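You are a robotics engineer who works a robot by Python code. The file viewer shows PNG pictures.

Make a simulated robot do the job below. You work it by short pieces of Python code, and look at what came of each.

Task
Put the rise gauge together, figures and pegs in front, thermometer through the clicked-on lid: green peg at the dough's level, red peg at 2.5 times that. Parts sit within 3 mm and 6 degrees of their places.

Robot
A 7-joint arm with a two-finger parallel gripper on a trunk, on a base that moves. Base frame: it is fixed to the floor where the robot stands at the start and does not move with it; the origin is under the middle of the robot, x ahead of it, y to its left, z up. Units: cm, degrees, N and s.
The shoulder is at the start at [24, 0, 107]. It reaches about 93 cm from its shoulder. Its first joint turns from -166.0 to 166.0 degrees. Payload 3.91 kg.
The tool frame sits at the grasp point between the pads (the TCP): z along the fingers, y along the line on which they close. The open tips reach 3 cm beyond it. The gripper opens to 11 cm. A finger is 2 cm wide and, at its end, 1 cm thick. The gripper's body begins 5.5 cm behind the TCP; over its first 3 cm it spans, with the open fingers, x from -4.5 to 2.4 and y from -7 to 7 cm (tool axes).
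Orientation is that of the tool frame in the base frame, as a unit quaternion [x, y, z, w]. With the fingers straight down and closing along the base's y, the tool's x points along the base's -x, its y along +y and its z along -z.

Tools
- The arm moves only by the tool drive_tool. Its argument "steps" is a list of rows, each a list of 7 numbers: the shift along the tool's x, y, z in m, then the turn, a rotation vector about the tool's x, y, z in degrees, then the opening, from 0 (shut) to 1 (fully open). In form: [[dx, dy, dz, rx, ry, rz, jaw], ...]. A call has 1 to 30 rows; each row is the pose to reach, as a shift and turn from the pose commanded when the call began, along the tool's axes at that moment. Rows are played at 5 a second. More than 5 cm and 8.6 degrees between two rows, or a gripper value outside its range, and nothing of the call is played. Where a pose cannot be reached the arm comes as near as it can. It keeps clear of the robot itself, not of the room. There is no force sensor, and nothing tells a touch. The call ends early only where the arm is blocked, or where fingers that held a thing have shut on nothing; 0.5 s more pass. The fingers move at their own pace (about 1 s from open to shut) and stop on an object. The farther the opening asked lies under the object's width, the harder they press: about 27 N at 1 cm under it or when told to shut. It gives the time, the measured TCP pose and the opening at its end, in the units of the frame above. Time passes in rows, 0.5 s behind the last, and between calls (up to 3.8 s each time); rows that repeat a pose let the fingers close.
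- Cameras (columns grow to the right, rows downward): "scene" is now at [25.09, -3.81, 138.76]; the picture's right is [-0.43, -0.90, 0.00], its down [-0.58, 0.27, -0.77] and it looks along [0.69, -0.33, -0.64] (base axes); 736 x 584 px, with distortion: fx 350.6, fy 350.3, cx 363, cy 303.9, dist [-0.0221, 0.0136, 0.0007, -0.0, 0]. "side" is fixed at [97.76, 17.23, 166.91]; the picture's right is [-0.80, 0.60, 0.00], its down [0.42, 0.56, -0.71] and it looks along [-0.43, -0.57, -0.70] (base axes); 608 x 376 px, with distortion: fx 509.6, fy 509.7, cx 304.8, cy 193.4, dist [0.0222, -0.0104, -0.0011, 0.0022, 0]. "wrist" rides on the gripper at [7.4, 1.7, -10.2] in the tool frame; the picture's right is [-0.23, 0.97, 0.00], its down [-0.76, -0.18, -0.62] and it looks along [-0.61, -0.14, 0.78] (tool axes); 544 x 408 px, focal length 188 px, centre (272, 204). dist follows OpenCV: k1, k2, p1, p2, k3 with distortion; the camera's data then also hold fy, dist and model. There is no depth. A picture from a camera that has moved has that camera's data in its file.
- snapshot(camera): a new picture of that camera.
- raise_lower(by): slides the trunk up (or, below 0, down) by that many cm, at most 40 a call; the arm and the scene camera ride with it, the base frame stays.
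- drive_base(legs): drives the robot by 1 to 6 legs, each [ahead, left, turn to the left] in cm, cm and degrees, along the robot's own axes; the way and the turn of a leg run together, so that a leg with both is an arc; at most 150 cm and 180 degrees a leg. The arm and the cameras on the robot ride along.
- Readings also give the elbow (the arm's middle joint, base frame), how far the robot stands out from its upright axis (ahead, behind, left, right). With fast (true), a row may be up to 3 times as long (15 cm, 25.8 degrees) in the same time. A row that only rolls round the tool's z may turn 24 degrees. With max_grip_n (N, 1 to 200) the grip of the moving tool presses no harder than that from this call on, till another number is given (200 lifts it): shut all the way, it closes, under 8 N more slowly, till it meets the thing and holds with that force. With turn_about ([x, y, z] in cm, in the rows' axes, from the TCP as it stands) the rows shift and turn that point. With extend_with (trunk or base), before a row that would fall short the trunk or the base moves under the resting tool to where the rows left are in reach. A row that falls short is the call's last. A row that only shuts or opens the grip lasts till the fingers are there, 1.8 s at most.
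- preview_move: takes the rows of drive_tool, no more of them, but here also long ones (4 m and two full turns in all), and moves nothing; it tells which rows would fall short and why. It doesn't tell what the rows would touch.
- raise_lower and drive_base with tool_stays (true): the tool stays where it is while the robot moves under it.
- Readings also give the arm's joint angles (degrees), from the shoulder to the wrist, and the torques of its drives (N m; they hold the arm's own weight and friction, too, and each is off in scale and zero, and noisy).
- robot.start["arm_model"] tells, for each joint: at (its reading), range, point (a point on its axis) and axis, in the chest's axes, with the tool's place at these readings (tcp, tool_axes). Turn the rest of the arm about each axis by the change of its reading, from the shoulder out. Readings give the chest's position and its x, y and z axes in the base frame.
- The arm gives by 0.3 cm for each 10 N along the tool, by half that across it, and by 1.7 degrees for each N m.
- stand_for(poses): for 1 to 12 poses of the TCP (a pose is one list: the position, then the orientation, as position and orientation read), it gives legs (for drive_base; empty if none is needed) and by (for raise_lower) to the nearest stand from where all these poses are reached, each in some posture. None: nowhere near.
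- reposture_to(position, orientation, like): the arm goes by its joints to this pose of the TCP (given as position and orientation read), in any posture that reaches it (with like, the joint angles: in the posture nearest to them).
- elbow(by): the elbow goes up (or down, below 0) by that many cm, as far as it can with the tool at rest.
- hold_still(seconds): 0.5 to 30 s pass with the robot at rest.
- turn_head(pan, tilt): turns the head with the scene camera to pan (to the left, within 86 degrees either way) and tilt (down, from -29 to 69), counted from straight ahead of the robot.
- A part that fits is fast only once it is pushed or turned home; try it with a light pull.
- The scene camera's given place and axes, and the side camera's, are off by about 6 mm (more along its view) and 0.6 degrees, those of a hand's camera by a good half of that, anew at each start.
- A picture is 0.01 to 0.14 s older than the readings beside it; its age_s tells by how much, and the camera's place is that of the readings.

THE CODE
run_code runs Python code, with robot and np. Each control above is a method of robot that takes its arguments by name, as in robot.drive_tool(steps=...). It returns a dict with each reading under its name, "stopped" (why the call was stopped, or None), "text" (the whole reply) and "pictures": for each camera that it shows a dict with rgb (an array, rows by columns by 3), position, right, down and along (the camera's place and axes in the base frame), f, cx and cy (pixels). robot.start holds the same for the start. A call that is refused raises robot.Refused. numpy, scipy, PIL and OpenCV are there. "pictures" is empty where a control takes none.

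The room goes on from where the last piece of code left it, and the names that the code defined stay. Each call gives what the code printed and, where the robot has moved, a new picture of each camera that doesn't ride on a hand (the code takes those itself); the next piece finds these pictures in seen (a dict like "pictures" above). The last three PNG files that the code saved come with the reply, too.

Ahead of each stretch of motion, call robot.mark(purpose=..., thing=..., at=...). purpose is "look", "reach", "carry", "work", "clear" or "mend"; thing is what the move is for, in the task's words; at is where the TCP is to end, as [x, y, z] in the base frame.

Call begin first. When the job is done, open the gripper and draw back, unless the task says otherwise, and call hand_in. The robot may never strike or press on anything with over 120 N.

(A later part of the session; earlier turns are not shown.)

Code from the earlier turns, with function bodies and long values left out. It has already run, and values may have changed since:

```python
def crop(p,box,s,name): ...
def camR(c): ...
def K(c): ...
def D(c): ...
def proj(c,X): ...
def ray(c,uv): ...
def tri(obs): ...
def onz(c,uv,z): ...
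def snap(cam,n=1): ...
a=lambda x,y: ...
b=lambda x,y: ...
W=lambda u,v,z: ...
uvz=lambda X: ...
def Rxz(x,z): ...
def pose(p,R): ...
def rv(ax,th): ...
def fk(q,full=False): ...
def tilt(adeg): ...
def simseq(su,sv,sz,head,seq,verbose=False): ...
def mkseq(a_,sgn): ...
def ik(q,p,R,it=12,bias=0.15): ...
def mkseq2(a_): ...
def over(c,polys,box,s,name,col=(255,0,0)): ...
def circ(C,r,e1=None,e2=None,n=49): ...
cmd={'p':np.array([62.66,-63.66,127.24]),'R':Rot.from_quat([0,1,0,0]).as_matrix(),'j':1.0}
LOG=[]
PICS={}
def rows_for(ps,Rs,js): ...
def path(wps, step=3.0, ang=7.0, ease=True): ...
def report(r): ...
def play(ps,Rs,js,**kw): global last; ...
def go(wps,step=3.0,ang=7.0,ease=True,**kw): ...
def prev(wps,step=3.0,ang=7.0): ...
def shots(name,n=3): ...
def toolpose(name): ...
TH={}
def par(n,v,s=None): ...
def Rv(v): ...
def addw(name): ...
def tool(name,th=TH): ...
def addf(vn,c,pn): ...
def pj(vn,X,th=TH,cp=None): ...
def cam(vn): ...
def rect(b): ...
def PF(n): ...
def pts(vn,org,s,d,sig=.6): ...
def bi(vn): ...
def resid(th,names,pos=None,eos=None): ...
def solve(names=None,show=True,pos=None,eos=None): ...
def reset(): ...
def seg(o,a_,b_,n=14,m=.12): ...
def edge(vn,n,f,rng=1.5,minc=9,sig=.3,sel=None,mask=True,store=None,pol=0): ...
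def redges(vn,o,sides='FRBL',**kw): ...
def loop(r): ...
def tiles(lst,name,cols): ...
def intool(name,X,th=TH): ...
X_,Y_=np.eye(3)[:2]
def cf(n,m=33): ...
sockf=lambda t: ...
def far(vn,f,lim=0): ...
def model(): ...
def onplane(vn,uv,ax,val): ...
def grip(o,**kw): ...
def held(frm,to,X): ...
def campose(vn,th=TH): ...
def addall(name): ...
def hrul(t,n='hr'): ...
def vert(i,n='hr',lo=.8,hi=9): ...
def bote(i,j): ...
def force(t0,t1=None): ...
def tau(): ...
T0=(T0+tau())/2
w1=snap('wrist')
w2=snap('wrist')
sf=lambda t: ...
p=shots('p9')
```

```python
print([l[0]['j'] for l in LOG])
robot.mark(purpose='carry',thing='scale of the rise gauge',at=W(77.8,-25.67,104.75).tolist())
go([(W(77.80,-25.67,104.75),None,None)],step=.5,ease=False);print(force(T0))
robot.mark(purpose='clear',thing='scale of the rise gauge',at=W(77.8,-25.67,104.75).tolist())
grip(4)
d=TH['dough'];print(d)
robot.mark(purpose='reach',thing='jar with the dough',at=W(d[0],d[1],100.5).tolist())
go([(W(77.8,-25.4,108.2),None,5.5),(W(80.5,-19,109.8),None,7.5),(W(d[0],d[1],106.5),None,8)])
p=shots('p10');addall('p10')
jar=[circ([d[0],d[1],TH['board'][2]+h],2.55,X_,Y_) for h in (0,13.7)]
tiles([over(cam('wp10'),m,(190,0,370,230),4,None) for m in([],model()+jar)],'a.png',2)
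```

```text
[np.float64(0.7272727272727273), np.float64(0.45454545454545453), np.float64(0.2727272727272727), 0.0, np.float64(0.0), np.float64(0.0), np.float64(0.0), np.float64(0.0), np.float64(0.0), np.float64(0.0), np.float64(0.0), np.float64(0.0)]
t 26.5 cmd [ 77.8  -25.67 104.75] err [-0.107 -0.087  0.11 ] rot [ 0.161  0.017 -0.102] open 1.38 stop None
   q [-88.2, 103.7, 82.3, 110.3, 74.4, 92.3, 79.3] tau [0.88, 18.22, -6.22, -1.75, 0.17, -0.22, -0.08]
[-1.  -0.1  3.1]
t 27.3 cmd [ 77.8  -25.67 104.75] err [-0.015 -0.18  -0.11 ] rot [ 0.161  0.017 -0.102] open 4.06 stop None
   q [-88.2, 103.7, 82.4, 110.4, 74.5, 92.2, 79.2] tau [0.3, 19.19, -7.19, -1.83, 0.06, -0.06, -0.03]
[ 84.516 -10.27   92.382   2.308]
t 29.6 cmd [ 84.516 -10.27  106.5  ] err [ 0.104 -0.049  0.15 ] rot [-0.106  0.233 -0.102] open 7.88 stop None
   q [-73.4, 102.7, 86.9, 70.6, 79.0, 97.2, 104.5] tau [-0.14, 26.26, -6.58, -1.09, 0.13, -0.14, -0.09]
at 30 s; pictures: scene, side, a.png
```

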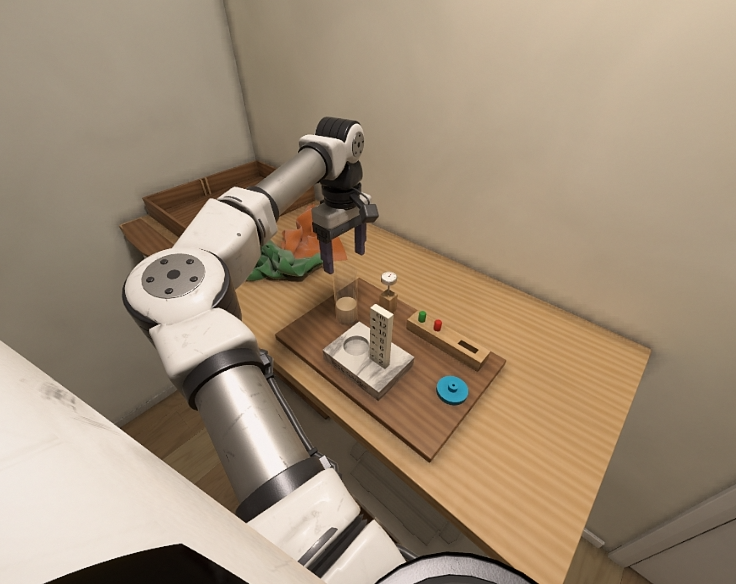

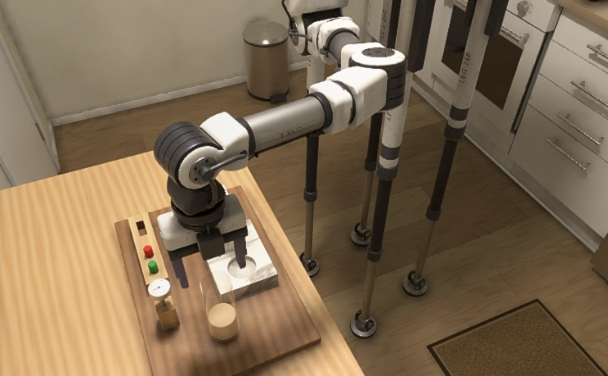

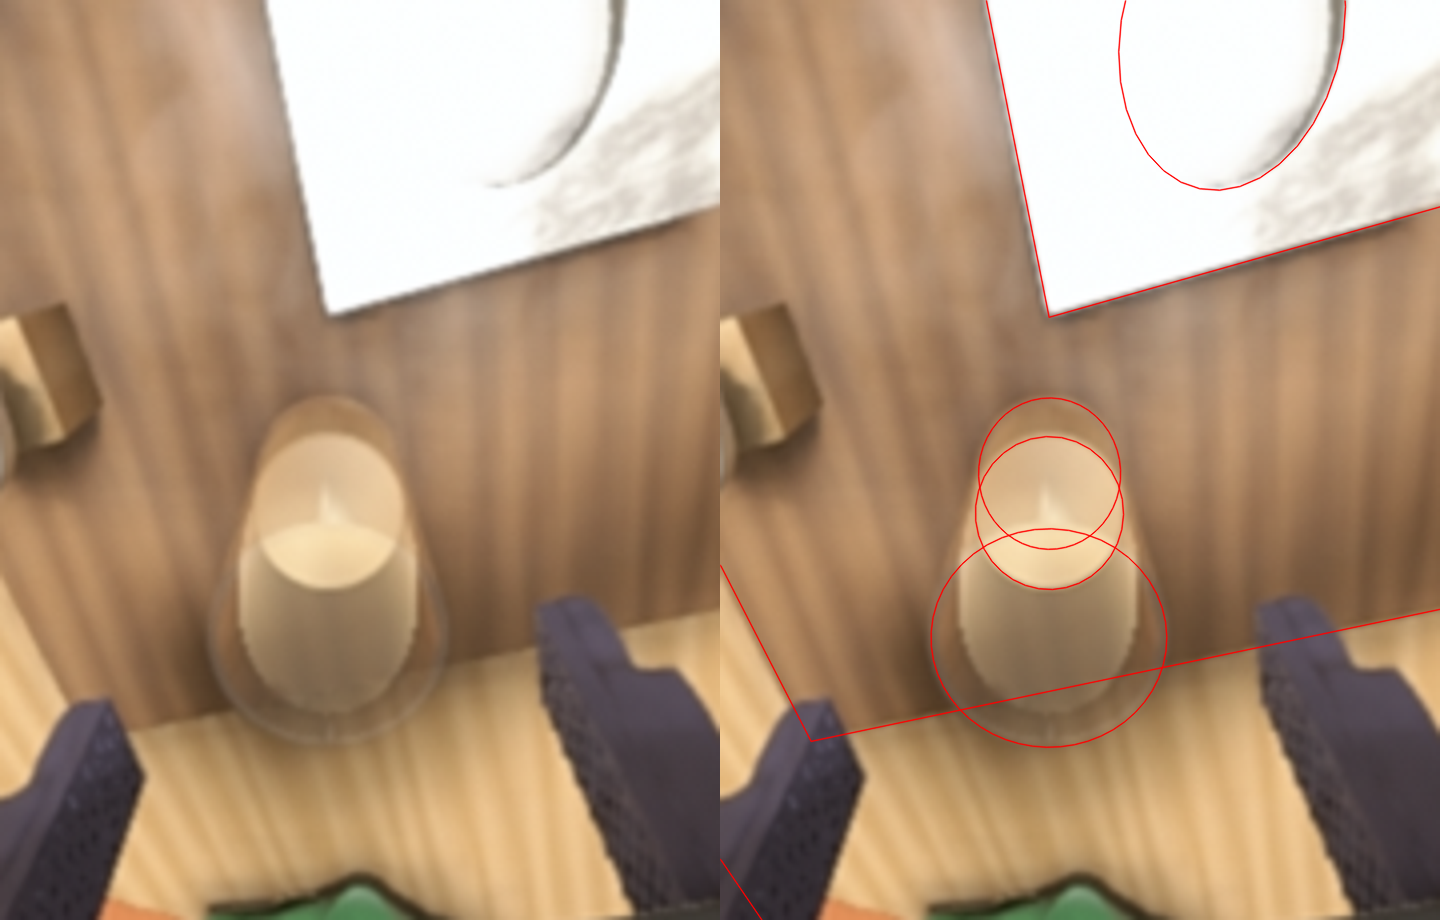

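```python
for it in range(2):
    redges('wp10','base','FLB');edge('wp10','dough',cf('dough'));edge('wp10','dial',cf('dial'));solve(['tp10','dough'],show=it==1)
tp=tool('p10')[0];print(tp,tp-uvz(cmd['p']))
d=TH['dough'];g=np.array([d[0],d[1],100.3])-.6*(tp-uvz(cmd['p']));print(g)
assert np.linalg.norm(g[:2]-[84.5,-10.27])<.25
go([(W(*g),None,7)],step=2.2);T0=tau()
grip(4.2)
p=shots('p11');addall('p11')
tiles([over(cam('wp11'),m,(190,0,370,240),4,None) for m in([],model()+jar)],'a.png',2)
```

```text
rms 0.4198190686440627
rms 0.41981275660916434
tp10 [-0.004  0.035  0.06   0.06  -0.017 -0.064] +- [0.02 0.01 0.02 0.05 0.05 0.04]
dough [ 84.52  -10.275  92.379   2.309] +- [0.01 0.01 0.01 0.01]
[ 84.575 -10.335 106.72 ] [ 0.059 -0.064  0.22 ]
[ 84.485 -10.236 100.168]
t 30.8 cmd [ 84.485 -10.236 100.168] err [-0.083  0.022 -0.008] rot [-0.017  0.161 -0.102] open 7.18 stop None
   q [-74.6, 98.0, 90.2, 74.0, 82.3, 92.2, 103.2] tau [0.28, 25.51, -6.61, -0.91, 0.13, -0.12, -0.04]
t 31.8 cmd [ 84.485 -10.236 100.168] err [-0.081  0.012 -0.038] rot [-0.017  0.161 -0.102] open 5.12 stop None
   q [-74.6, 98.0, 90.2, 74.0, 82.3, 92.2, 103.2] tau [0.32, 26.31, -6.88, -1.16, 0.08, 0.01, -0.04]
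at 32 s; pictures: scene, side, a.png
```

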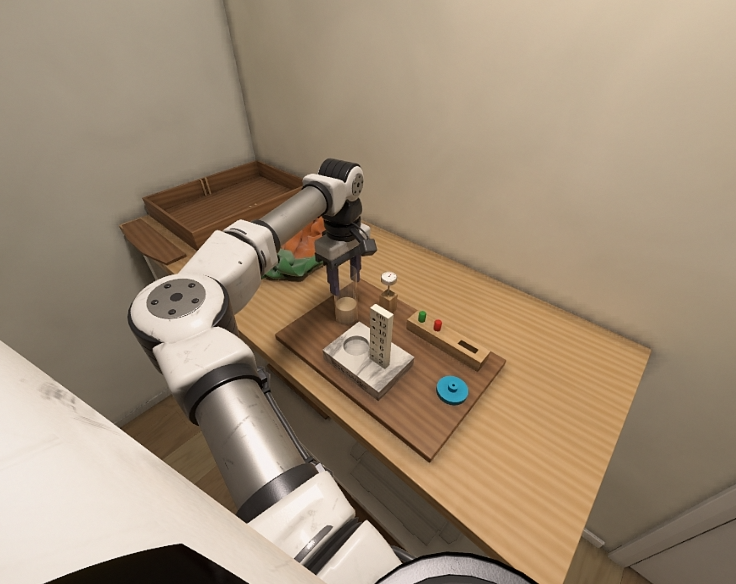

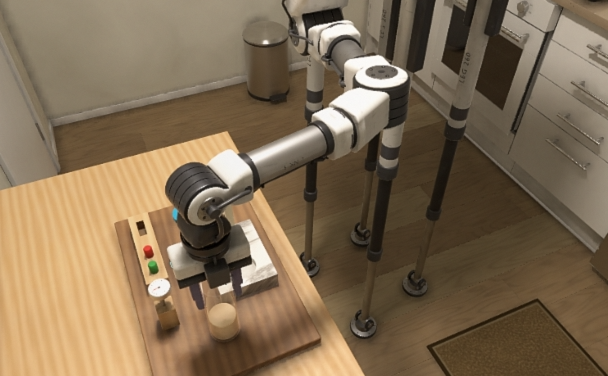

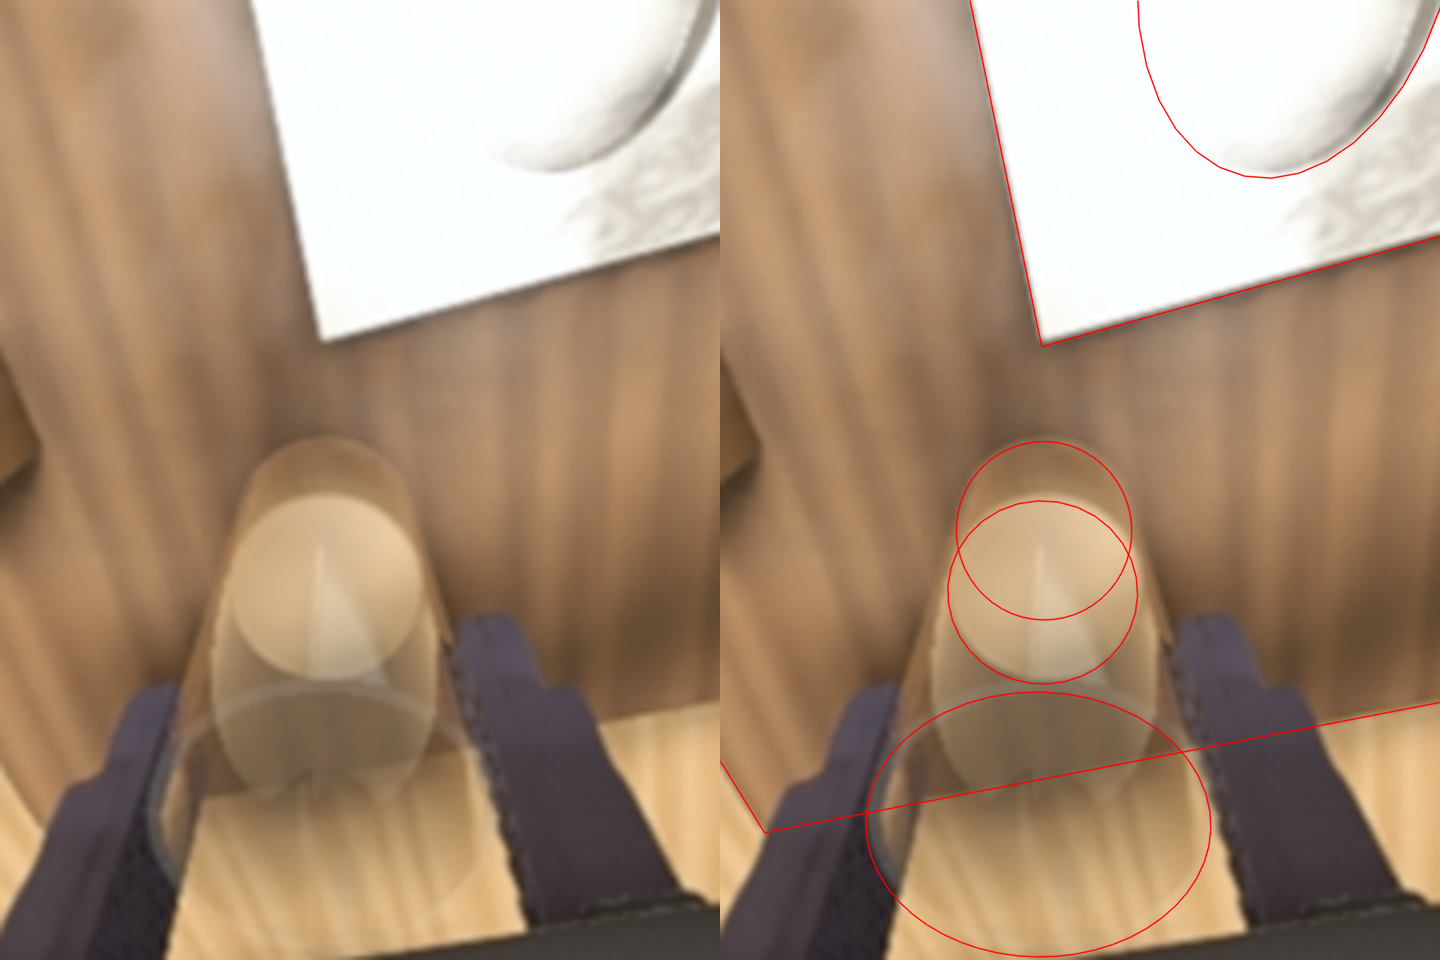

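```python
s=TH['sock'];print(s)
robot.mark(purpose='carry',thing='jar with the dough',at=W(77.84,-19.46,102.1).tolist())
go([(W(84.485,-10.24,103.6),None,None),(W(82,-13.7,105.6),None,None),(W(78.9,-18,105.3),None,None),(W(77.84,-19.46,104.0),None,None)],step=2.0)
p=shots('p12');addall('p12');T0=tau()
par('d12',[77.8,-19.5,96.2,2.31],[1,1,1,.02])
for it in range(2):
    redges('wp12','base','FLB');redges('wp12','rack','FL');edge('wp12','dial',cf('dial'));redges('S12','base','FR');redges('S12','rack','FL');edge('S12','lid',cf('lid'))
    for vn in('wp12','S12','D12'): edge(vn,'d12',cf('d12'))
    solve(['tp12','xS12','d12'],show=it==1)
print(tool('p12')[0])
d=TH['d12'];m=model()[:2]+[sockf(TH),cf('d12')(TH),circ(d[:3]-[0,0,4.57],2.6,X_,Y_)]
tiles([over(cam('wp12'),m,(220,70,330,180),5,None),over(cam('D12'),m,(212,232,267,287),10,None),over(cam('S12'),m,(330,308,385,363),10,None)],'a.png',3)
```

```text
[ 77.796 -19.499   2.676]
t 34.0 cmd [ 77.84 -19.46 104.  ] err [-0.073 -0.066  0.07 ] rot [-0.017  0.161 -0.102] open 5.12 stop None
   q [-88.2, 101.9, 84.3, 101.3, 77.2, 93.2, 88.6] tau [0.52, 21.82, -7.84, -1.86, 0.02, 0.08, -0.03]
rms 0.4522183801289414
rms 0.4512713382604482
tp12 [ 0.019  0.047 -0.007  0.014  0.009  0.043] +- [0.01 0.02 0.01 0.05 0.05 0.04]
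xS12 [-0.005  0.003 -0.026  0.061  0.022 -0.002] +- [0.03 0.03 0.04 0.03 0.03 0.04]
d12 [ 77.801 -19.46   96.184   2.34 ] +- [0.02 0.01 0.02 0.01]
[ 77.81  -19.472 104.002]
at 34 s; pictures: scene, side, a.png
```

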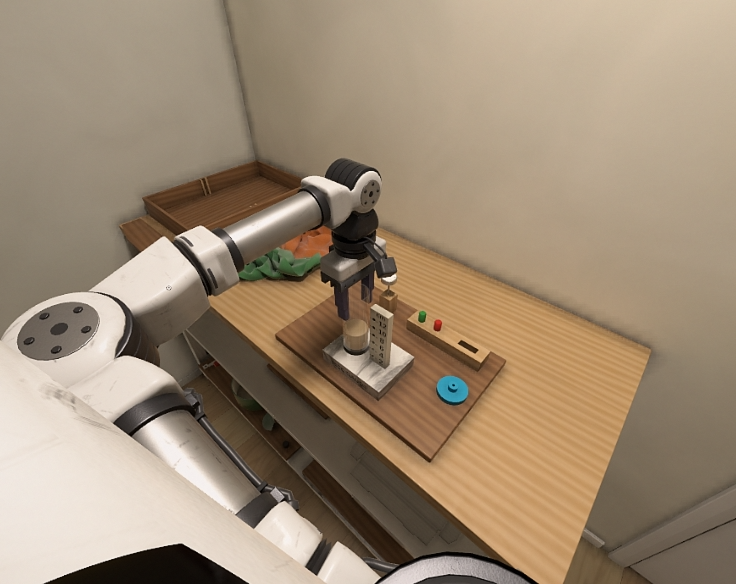

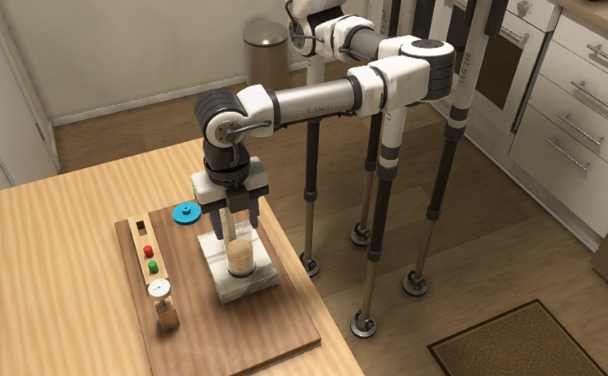

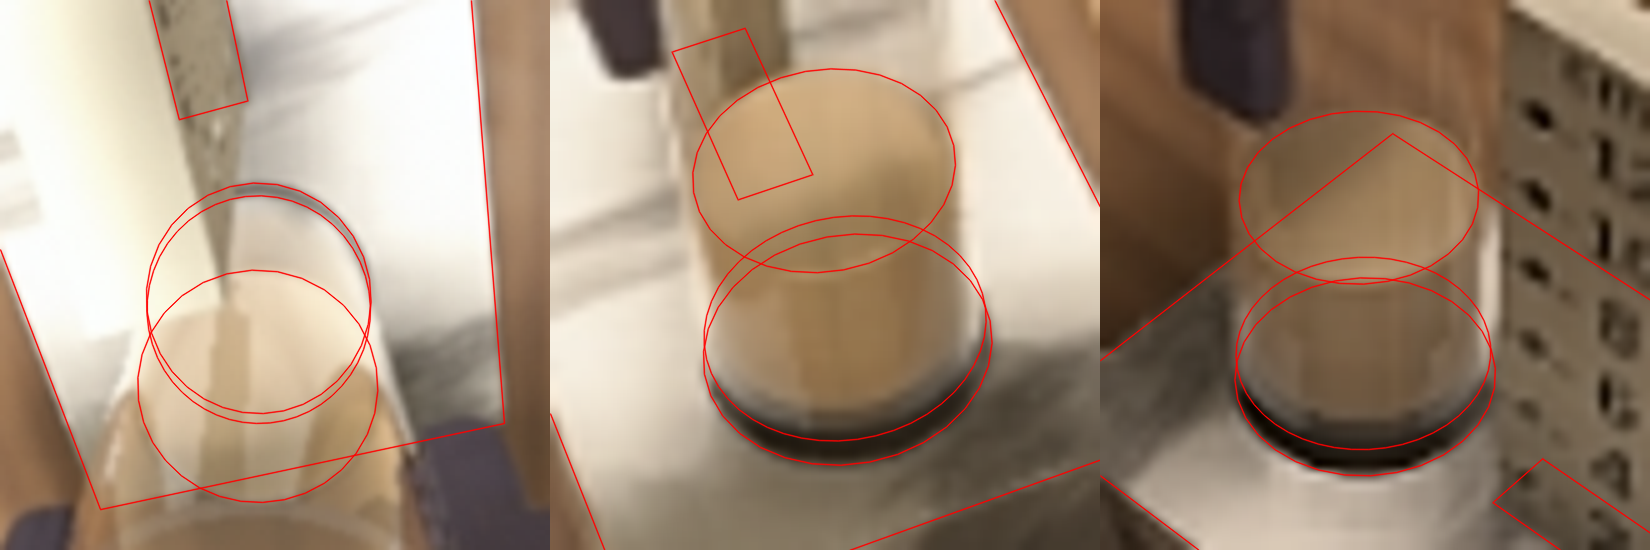

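```python
go([(W(77.835,-19.49,103.4),None,None),(W(77.835,-19.49,101.7),None,None)],step=.45,ease=False);print(force(T0))
p=shots('p13');p['load']=1;addall('p13')
par('d13',[77.8,-19.5,94.3,2.33],[1,1,1,.02])
for it in range(2):
    redges('wp13','base','FLB');redges('wp13','rack','FL');redges('S13','base','FR');redges('S13','rack','FL');edge('S13','lid',cf('lid'))
    for vn in('wp13','S13','D13'): edge(vn,'d13',cf('d13'))
    solve(['tp13','xS13','d13'],show=it==1)
print(tool('p13')[0])
m=[]
tiles([over(cam('wp13'),m,(220,70,330,180),5,None),over(cam('D13'),m,(212,232,267,287),10,None),over(cam('S13'),m,(335,308,395,368),9,None)],'a.png',3)
```

```text
t 35.6 cmd [ 77.835 -19.49  101.7  ] err [-0.002 -0.011  0.2  ] rot [ 0.055  0.25  -0.012] open 5.12 stop None
   q [-88.1, 100.5, 86.1, 102.1, 79.0, 91.7, 88.2] tau [1.1, 19.67, -5.81, -1.36, 0.0, 0.03, -0.05]
[-0.4  0.3  5.8]
rms 0.45795730558594905
rms 0.45686868261269864
tp13 [ 0.005  0.028  0.11   0.002 -0.031  0.039] +- [0.01 0.02 0.02 0.05 0.05 0.04]
xS13 [-0.016 -0.007 -0.009  0.05   0.014 -0.013] +- [0.03 0.03 0.04 0.03 0.03 0.04]
d13 [ 77.835 -19.451  94.188   2.358] +- [0.01 0.01 0.02 0.01]
[ 77.839 -19.488 102.003]
at 36 s; pictures: scene, side, a.png
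```

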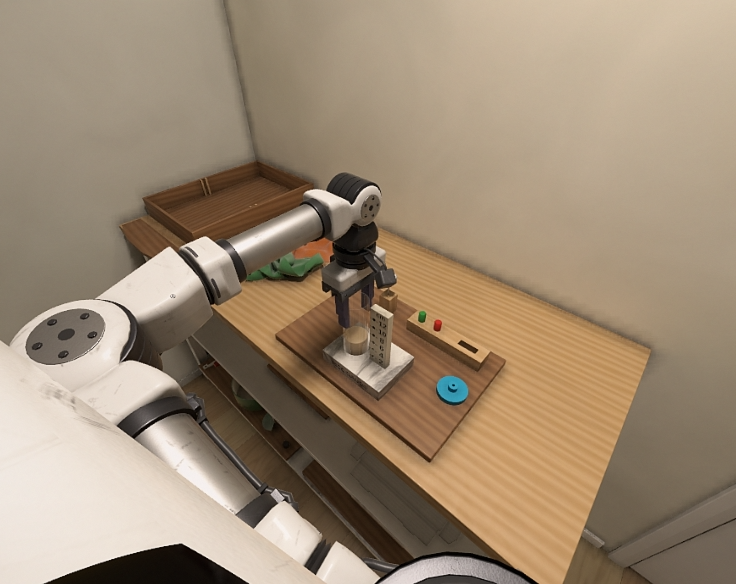

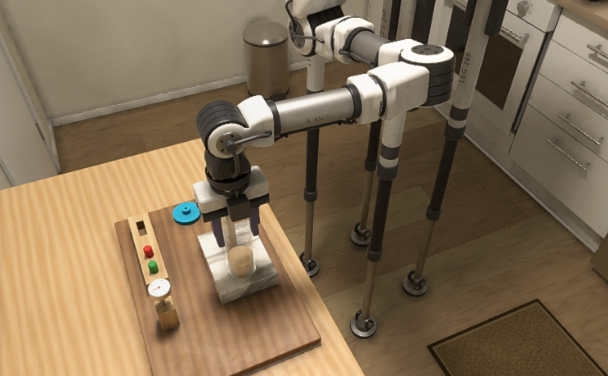

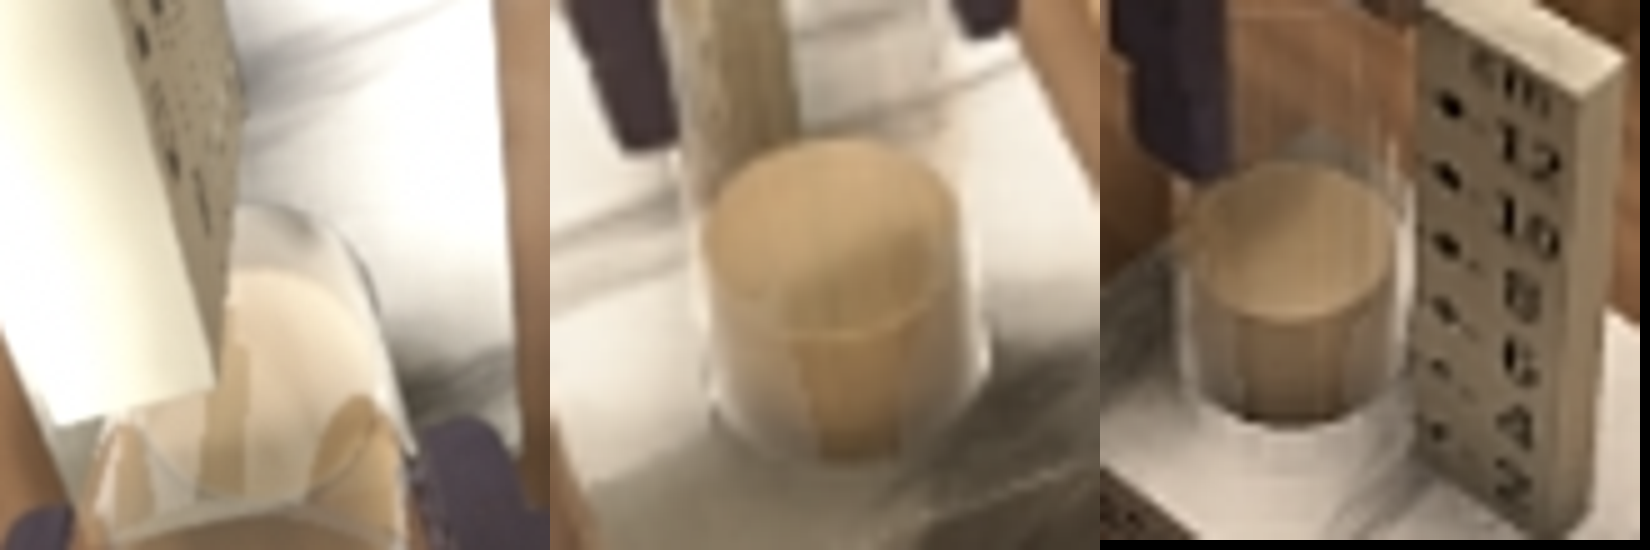

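```python
robot.mark(purpose='clear',thing='jar with the dough',at=cmd['p'].tolist())
grip(7.5)
l=TH['lid'];print(l,TH['lidh'])
robot.mark(purpose='reach',thing='lid',at=W(l[0],l[1],92.1).tolist())
go([(W(77.85,-19.7,106.8),None,7.5),(W(80,-26,109.6),None,6),(W(82.8,-37,105),None,4.5),(W(l[0]+.03,l[1]+.02,96),None,4)],step=3.2)
p=shots('p14');addall('p14');T0=tau()
for it in range(2):
    redges('wp14','base','RB');redges('wp14','rack','FR');edge('wp14','lid',cf('lid'));solve(['tp14'],show=it==1)
print(tool('p14')[0])
tiles([over(cam('wp14'),m,(180,50,380,240),4,None) for m in([],model())],'a.png',2)
```

```text
t 36.6 cmd [ 77.835 -19.49  101.7  ] err [-0.041 -0.02   0.09 ] rot [ 0.055  0.25  -0.012] open 7.55 stop None
   q [-88.1, 100.3, 86.3, 102.2, 79.2, 91.5, 88.2] tau [0.2, 21.41, -7.45, -1.2, 0.1, -0.06, -0.04]
[ 83.13  -39.308  89.069   2.92 ] [ 83.128 -39.314  90.122]
t 39.5 cmd [ 83.16  -39.288  96.   ] err [-0.05  0.07  0.09] rot [-0.178  0.144  0.149] open 4.03 stop None
   q [-72.3, 101.7, 92.8, 119.3, 80.8, 81.9, 56.5] tau [1.23, 18.33, -6.68, -1.52, 0.14, -0.19, -0.09]
rms 0.45556217227985113
rms 0.45580482650746884
tp14 [-0.026  0.081  0.037  0.047  0.039 -0.048] +- [0.02 0.01 0.02 0.06 0.05 0.05]
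[ 83.118 -39.234  96.1  ]
at 40 s; pictures: scene, side, a.png
```

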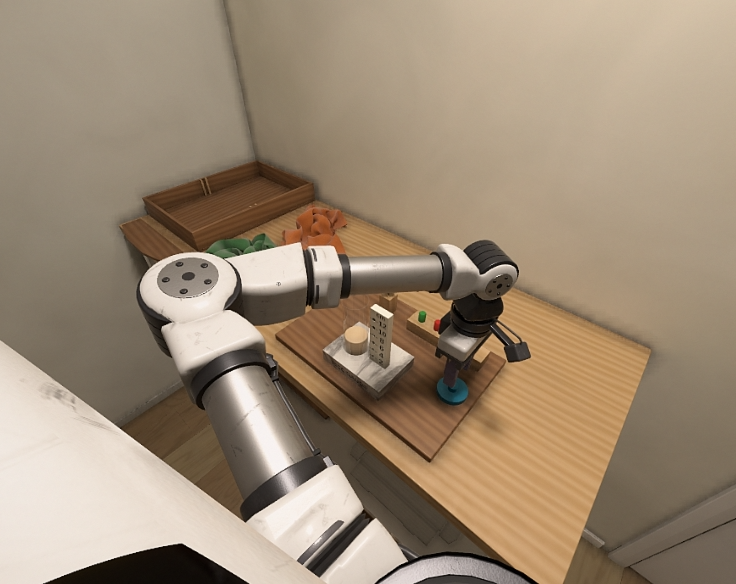

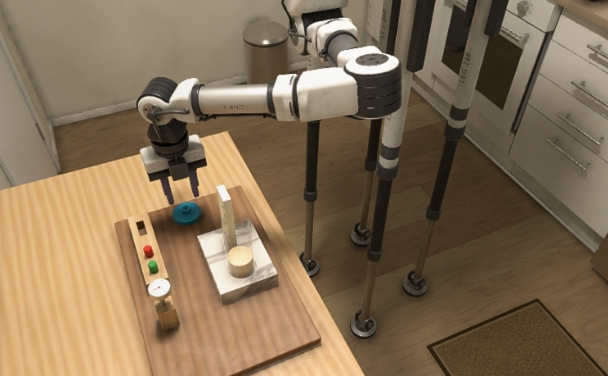

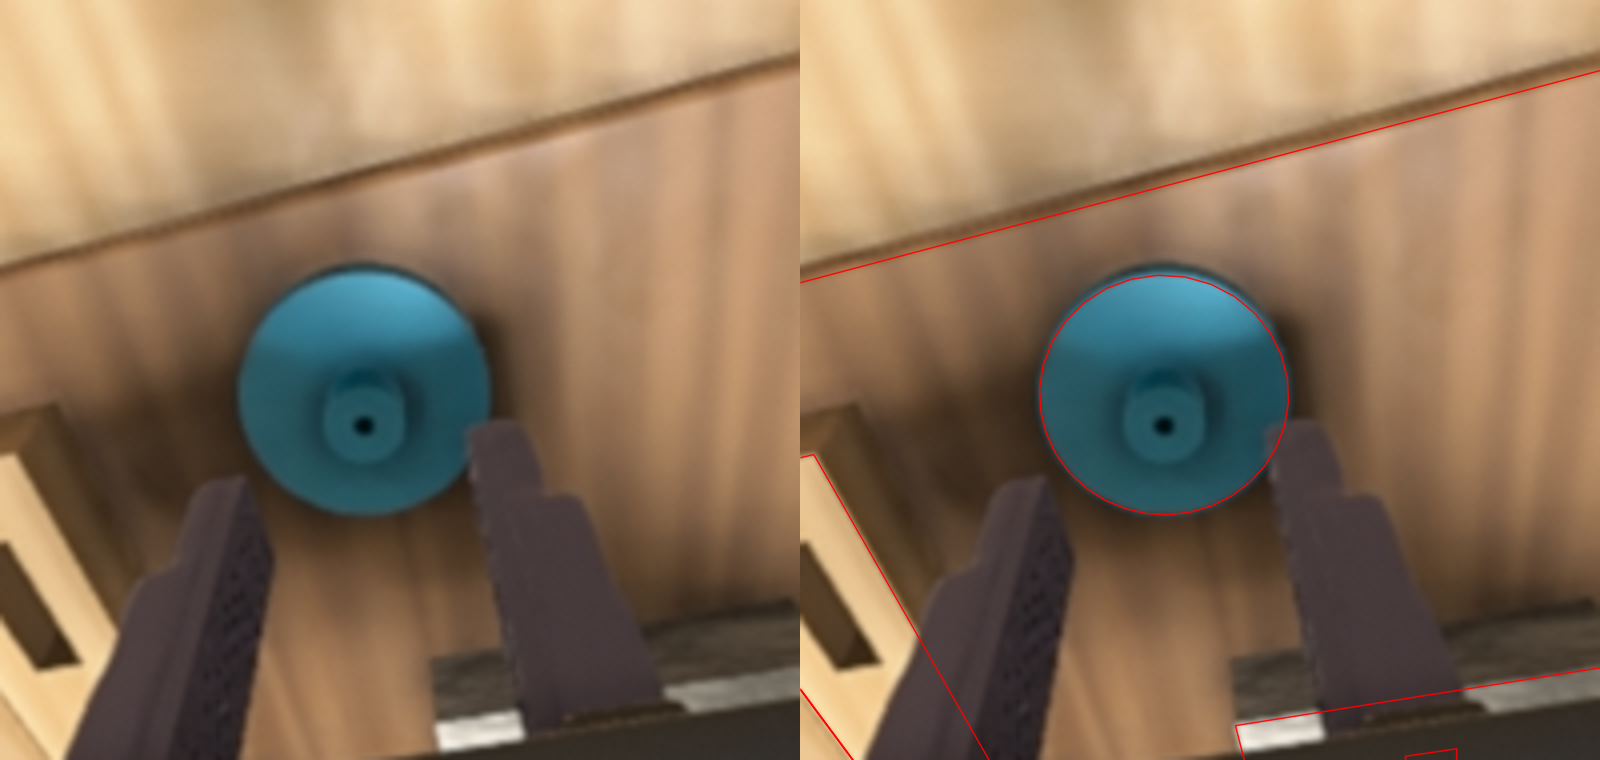

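```python
go([(W(83.17,-39.33,92.08),None,3)],step=1.4);print(force(T0))
assert force(T0)[2]<6
grip(0)
p=shots('p15');addall('p15')
for it in range(2):
    redges('wp15','rack','FR');edge('wp15','lid',cf('lid'));solve(['tp15'],show=it==1)
print(tool('p15')[0])
tiles([over(cam('wp15'),[],(200,100,340,240),4,None),over(cam('D15'),[],(160,180,216,236),10,None),over(cam('S15'),[],(425,355,481,411),10,None)],'a.png',3)
```

```text
t 40.7 cmd [ 83.17 -39.33  92.08] err [ 0.077 -0.042  0.12 ] rot [ 0.267 -0.216 -0.012] open 3.01 stop None
   q [-71.4, 99.2, 97.5, 119.7, 85.9, 78.9, 55.2] tau [0.84, 18.4, -6.82, -1.03, 0.08, -0.06, -0.01]
[ 0.9  0.  -0.8]
t 41.7 cmd [ 83.17 -39.33  92.08] err [-0.009  0.021  0.14 ] rot [ 0.267 -0.216 -0.012] open 1.67 stop None
   q [-71.5, 99.2, 97.5, 119.7, 85.8, 78.9, 55.3] tau [0.42, 18.95, -6.71, -1.0, 0.07, -0.03, -0.05]
rms 0.4528303599158439
rms 0.4521934027338604
tp15 [-0.007 -0.029 -0.02  -0.003  0.007 -0.006] +- [0.03 0.02 0.03 0.06 0.06 0.06]
[ 83.139 -39.313  92.209]
at 42 s; pictures: scene, side, a.png
```

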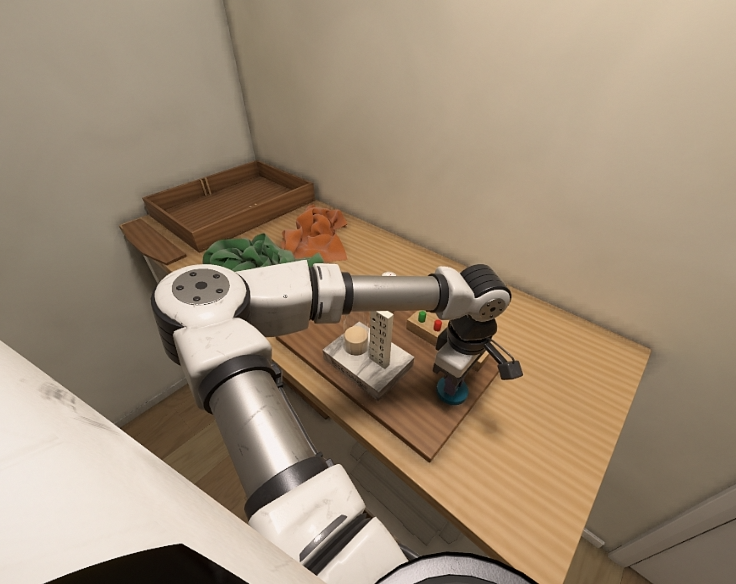

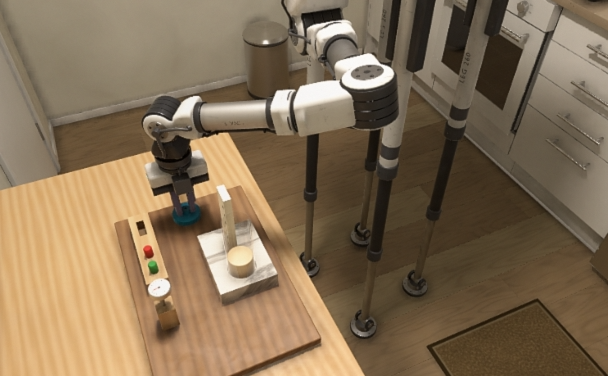

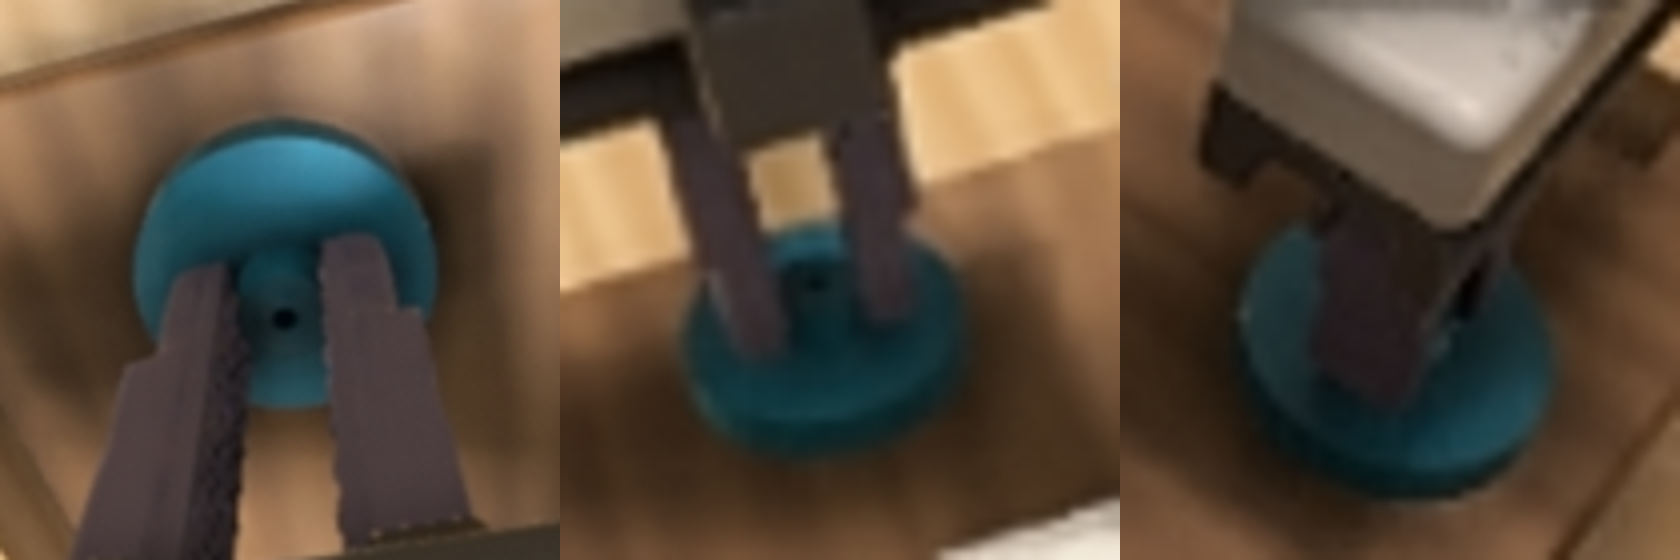

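```python
par('d14',[77.8,-19.5,94.25,2.32],[1,1,1,.02])
for it in range(2):
    redges('S14','base','FR');solve(['xS14'],show=False)
    for vn in('S14','D14','D15'): edge(vn,'d14',cf('d14'))
    solve(['d14'],show=it==1)
par('rim0',[84.52,-10.275,101.4,2.6],[.02,.02,1,.01])
for it in range(2):
    edge('wp10','rim',cf('rim0'),minc=2);edge('D0','rim',cf('rim0'),minc=1.5);solve(['rim0'])
robot.mark(purpose='carry',thing='lid',at=W(77.83,-19.47,106.7).tolist())
go([(W(83.17,-39.3,96),None,None),(W(82.5,-36.5,107.5),None,None),(W(80,-27,111.8),None,None),(W(78,-20.2,110.8),None,None),(W(77.83,-19.47,108.5),None,None)],step=3)
p=shots('p16');addall('p16');T0=tau()
par('l16',[77.8,-19.5,105.4,2.92],[1,1,1,.02])
for it in range(2):
    redges('wp16','base','FRB');redges('wp16','rack','FL');redges('S16','base','FR');redges('S16','rack','FL')
    for vn in('wp16','S16','D16'): edge(vn,'l16',cf('l16'))
    solve(['tp16','xS16','l16'],show=it==1)
print(tool('p16')[0])
d=TH['d14'];m=[cf('l16')(TH),circ([d[0],d[1],TH['rim0'][2]+1.85],2.6,X_,Y_)]
tiles([over(cam(v),mm,bx,s,None) for mm in([],m) for v,bx,s in(('wp16',(215,105,325,215),5),('D16',(205,185,260,240),10),('S16',(328,280,383,335),10))],'a.png',3)
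```

```text
rms 0.4509841425756412
rms 0.45948778800371476
rms 0.45973790929014935
rms 0.46100078419498697
d14 [ 77.826 -19.502  94.213   2.313] +- [0.02 0.01 0.02 0.01]
rms 0.48143523811084354
rim0 [ 84.523 -10.275 101.443   2.602] +- [0.01 0.01 0.02 0.01]
rms 0.4784311283978286
rim0 [ 84.522 -10.275 101.451   2.602] +- [0.01 0.01 0.02 0.01]
t 45.0 cmd [ 77.83 -19.47 108.5 ] err [-0.081  0.165  0.08 ] rot [-0.106  0.233  0.059] open 1.67 stop None
   q [-87.6, 104.5, 80.2, 98.5, 74.0, 97.3, 89.5] tau [0.52, 20.84, -7.17, -1.6, 0.12, -0.15, -0.1]
rms 0.47705978426381596
rms 0.4745885611078502
tp16 [ 0.054 -0.038  0.011 -0.019 -0.028  0.06 ] +- [0.02 0.02 0.02 0.05 0.05 0.04]
xS16 [-0.012 -0.007 -0.016  0.059  0.009 -0.027] +- [0.04 0.03 0.04 0.03 0.03 0.05]
l16 [ 77.791 -19.427 105.448   2.918] +- [0.02 0.02 0.03 0.01]
[ 77.811 -19.389 108.581]
at 45 s; pictures: scene, side, a.png
```

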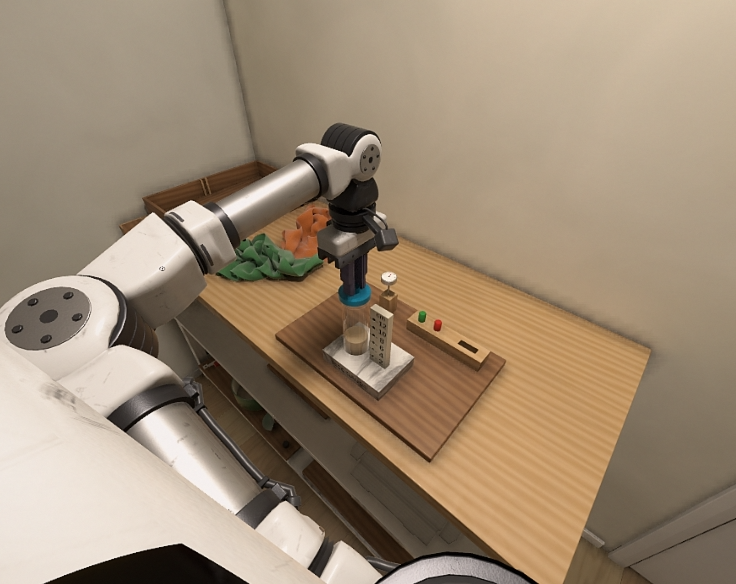

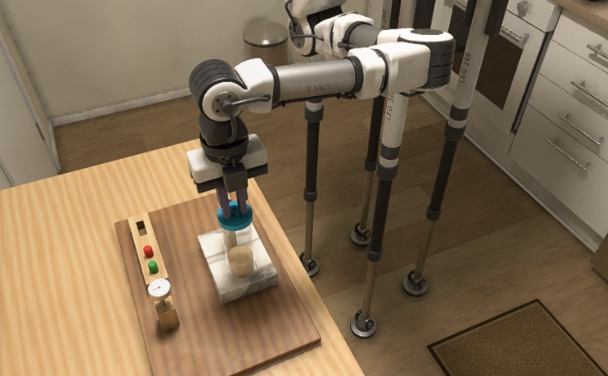

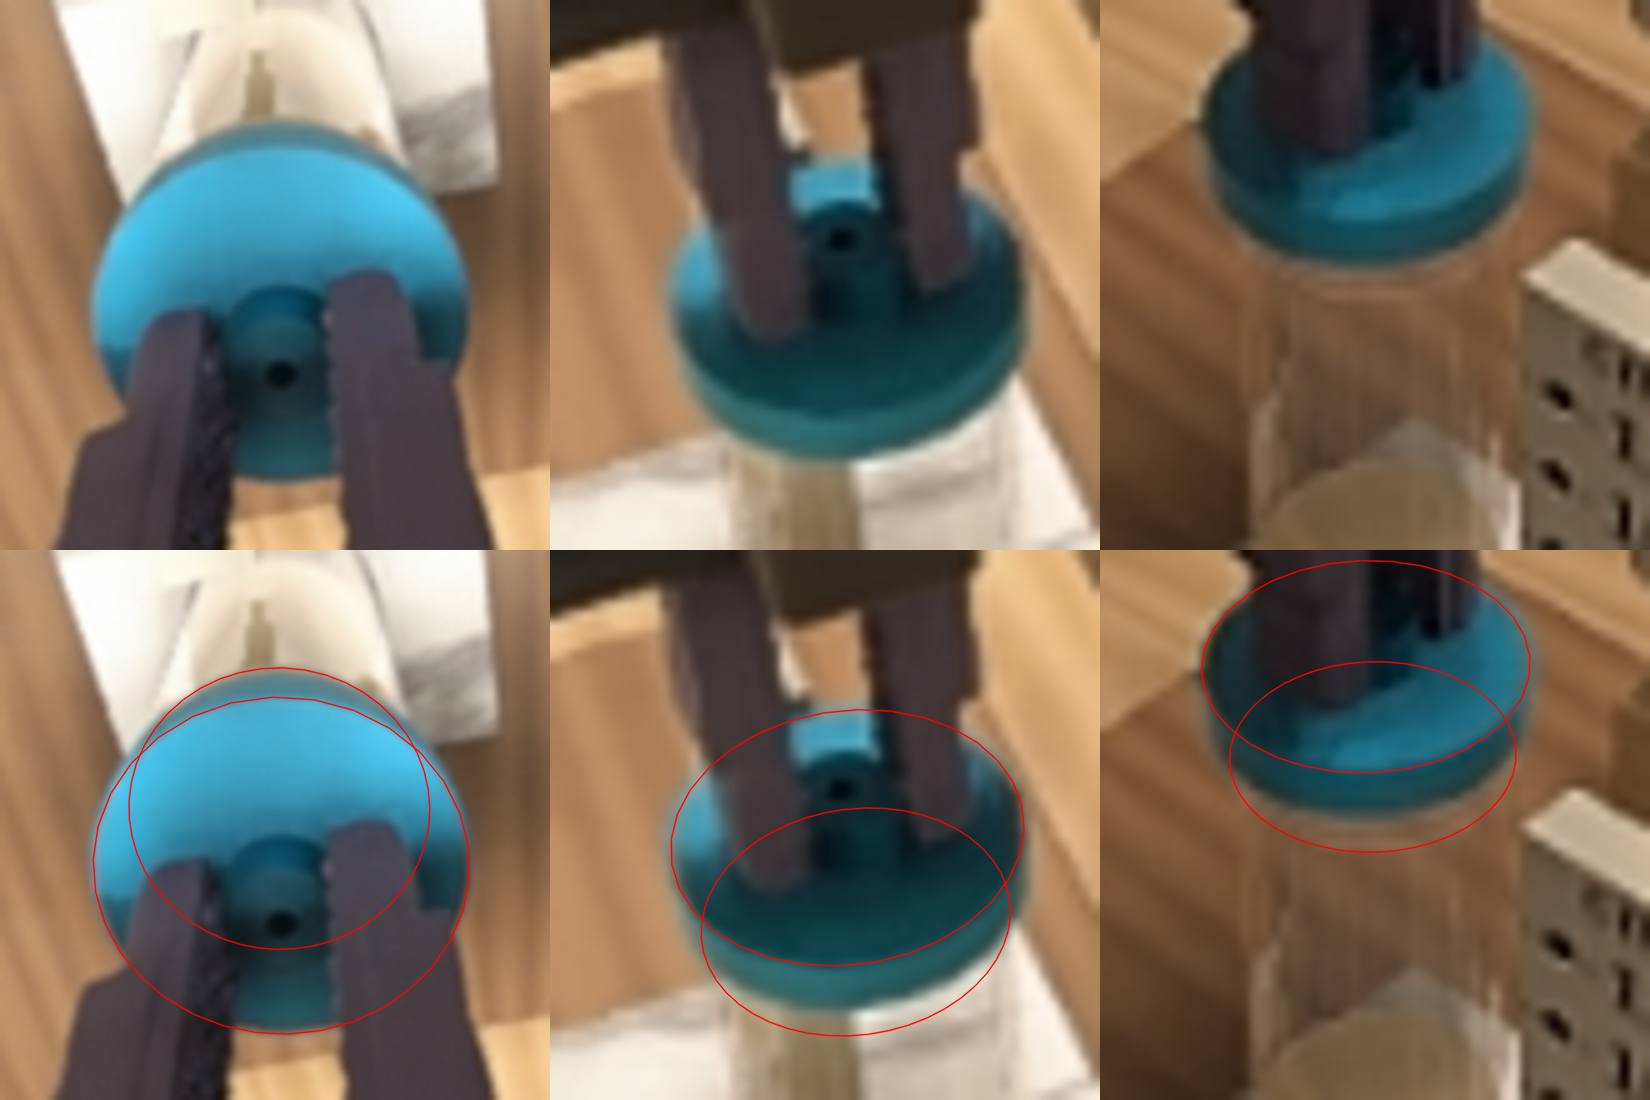

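```python
def lidfit(n,z):
    p=shots('p%d'%n);p['load']=1;addall('p%d'%n);k='l%d'%n
    par(k,[77.82,-19.5,z if z else tool('p%d'%n)[0][2]-3.13,2.92],[1,1,1,.02])
    for it in range(2):
        redges('wp%d'%n,'base','FB');redges('wp%d'%n,'rack','FL');redges('S%d'%n,'base','FR');redges('S%d'%n,'rack','FL')
        for vn in('wp%d'%n,'S%d'%n,'D%d'%n): edge(vn,k,cf(k))
        solve(['tp%d'%n,'xS%d'%n,k],show=[k] if it else False)
    print(tool('p%d'%n)[0])
    tiles([over(cam(v+str(n)),mm,bx,s,None) for mm in([],) for v,bx,s in(('wp',(215,105,325,215),5),('D',(205,190,260,245),10),('S',(328,285,383,340),10))],'a.png',3)
go([(W(77.855,-19.52,108.0),None,None),(W(77.855,-19.52,106.7),None,None)],step=.35,ease=False);print(force(T0))
lidfit(17,None)
```

```text
t 46.5 cmd [ 77.855 -19.52  106.7  ] err [0.036 0.083 0.13 ] rot [-0.089  0.072  0.059] open 1.67 stop None
   q [-87.8, 103.2, 81.6, 99.8, 75.4, 95.9, 88.9] tau [0.19, 20.78, -6.33, -1.22, -0.01, -0.11, -0.09]
[0.4 0.5 1.7]
rms 0.4695830786325388
rms 0.46929080090396574
l17 [ 77.818 -19.535 103.775   2.925] +- [0.02 0.03 0.04 0.01]
[ 77.845 -19.495 106.858]
at 46 s; pictures: scene, side, a.png
```

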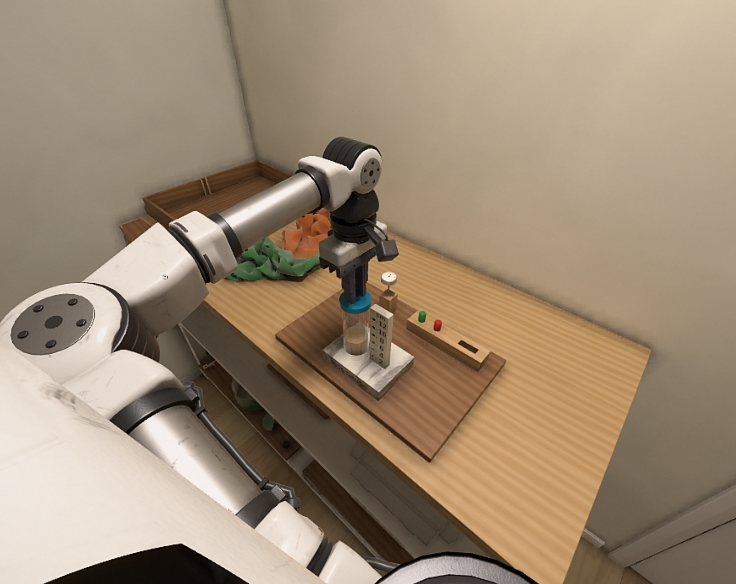

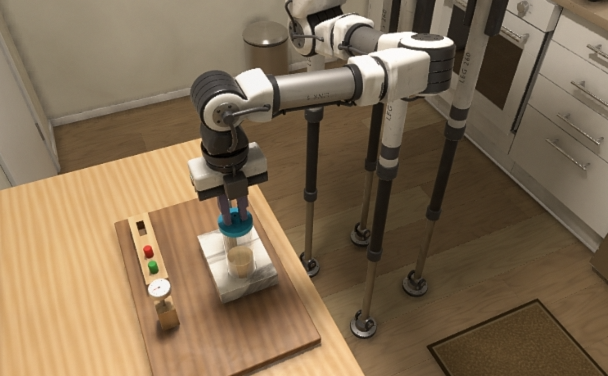

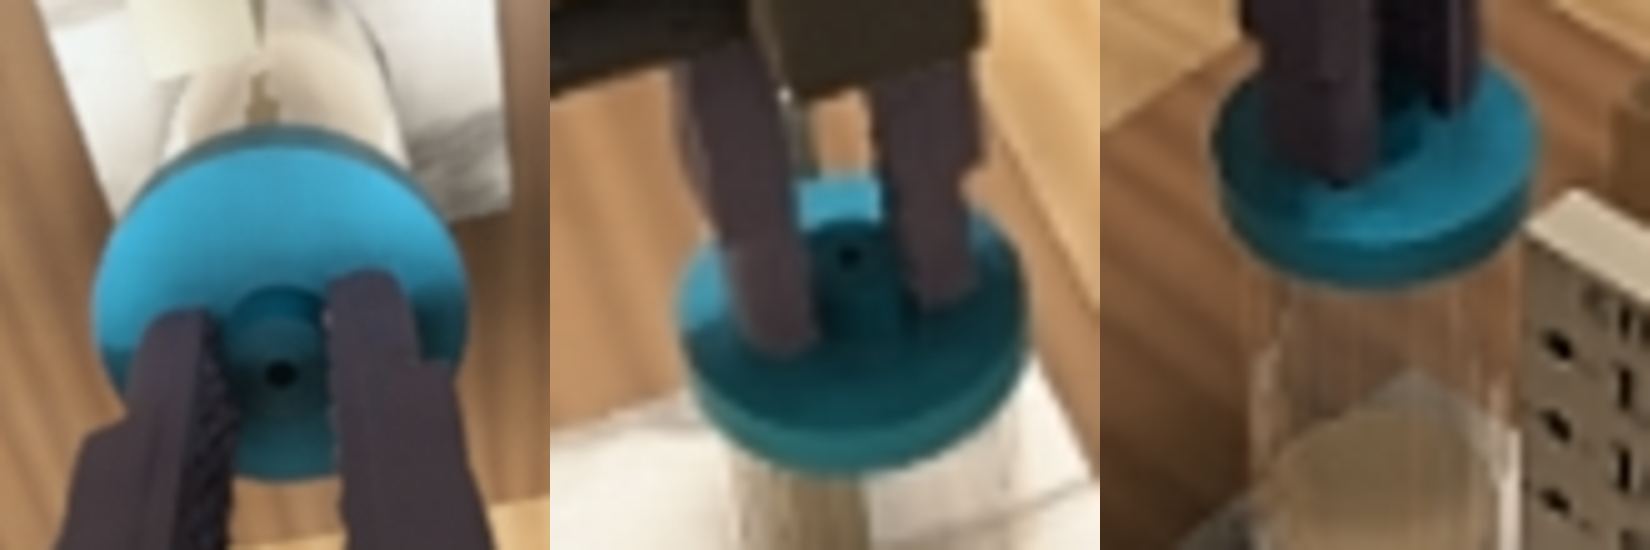

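```python
robot.mark(purpose='work',thing='lid',at=W(77.85,-19.52,106.5).tolist())
go([(W(77.855,-19.52,105.25),None,None)],step=.3,ease=False);print(force(T0))
lidfit(18,None)
```

```text
t 47.7 cmd [ 77.855 -19.52  105.25 ] err [-0.107 -0.154  1.19 ] rot [ 0.267 -0.216  0.31 ] open 1.71 stop None
   q [-87.8, 102.9, 82.0, 100.1, 76.0, 95.3, 88.6] tau [0.66, 11.4, 0.26, 0.49, -0.08, -0.17, 0.03]
[-0.3  1.  22. ]
rms 0.4656060692796754
rms 0.46613335416769214
l18 [ 77.781 -19.583 103.553   2.933] +- [0.02 0.03 0.04 0.02]
[ 77.78  -19.606 106.426]
at 48 s; pictures: scene, side, a.png
```

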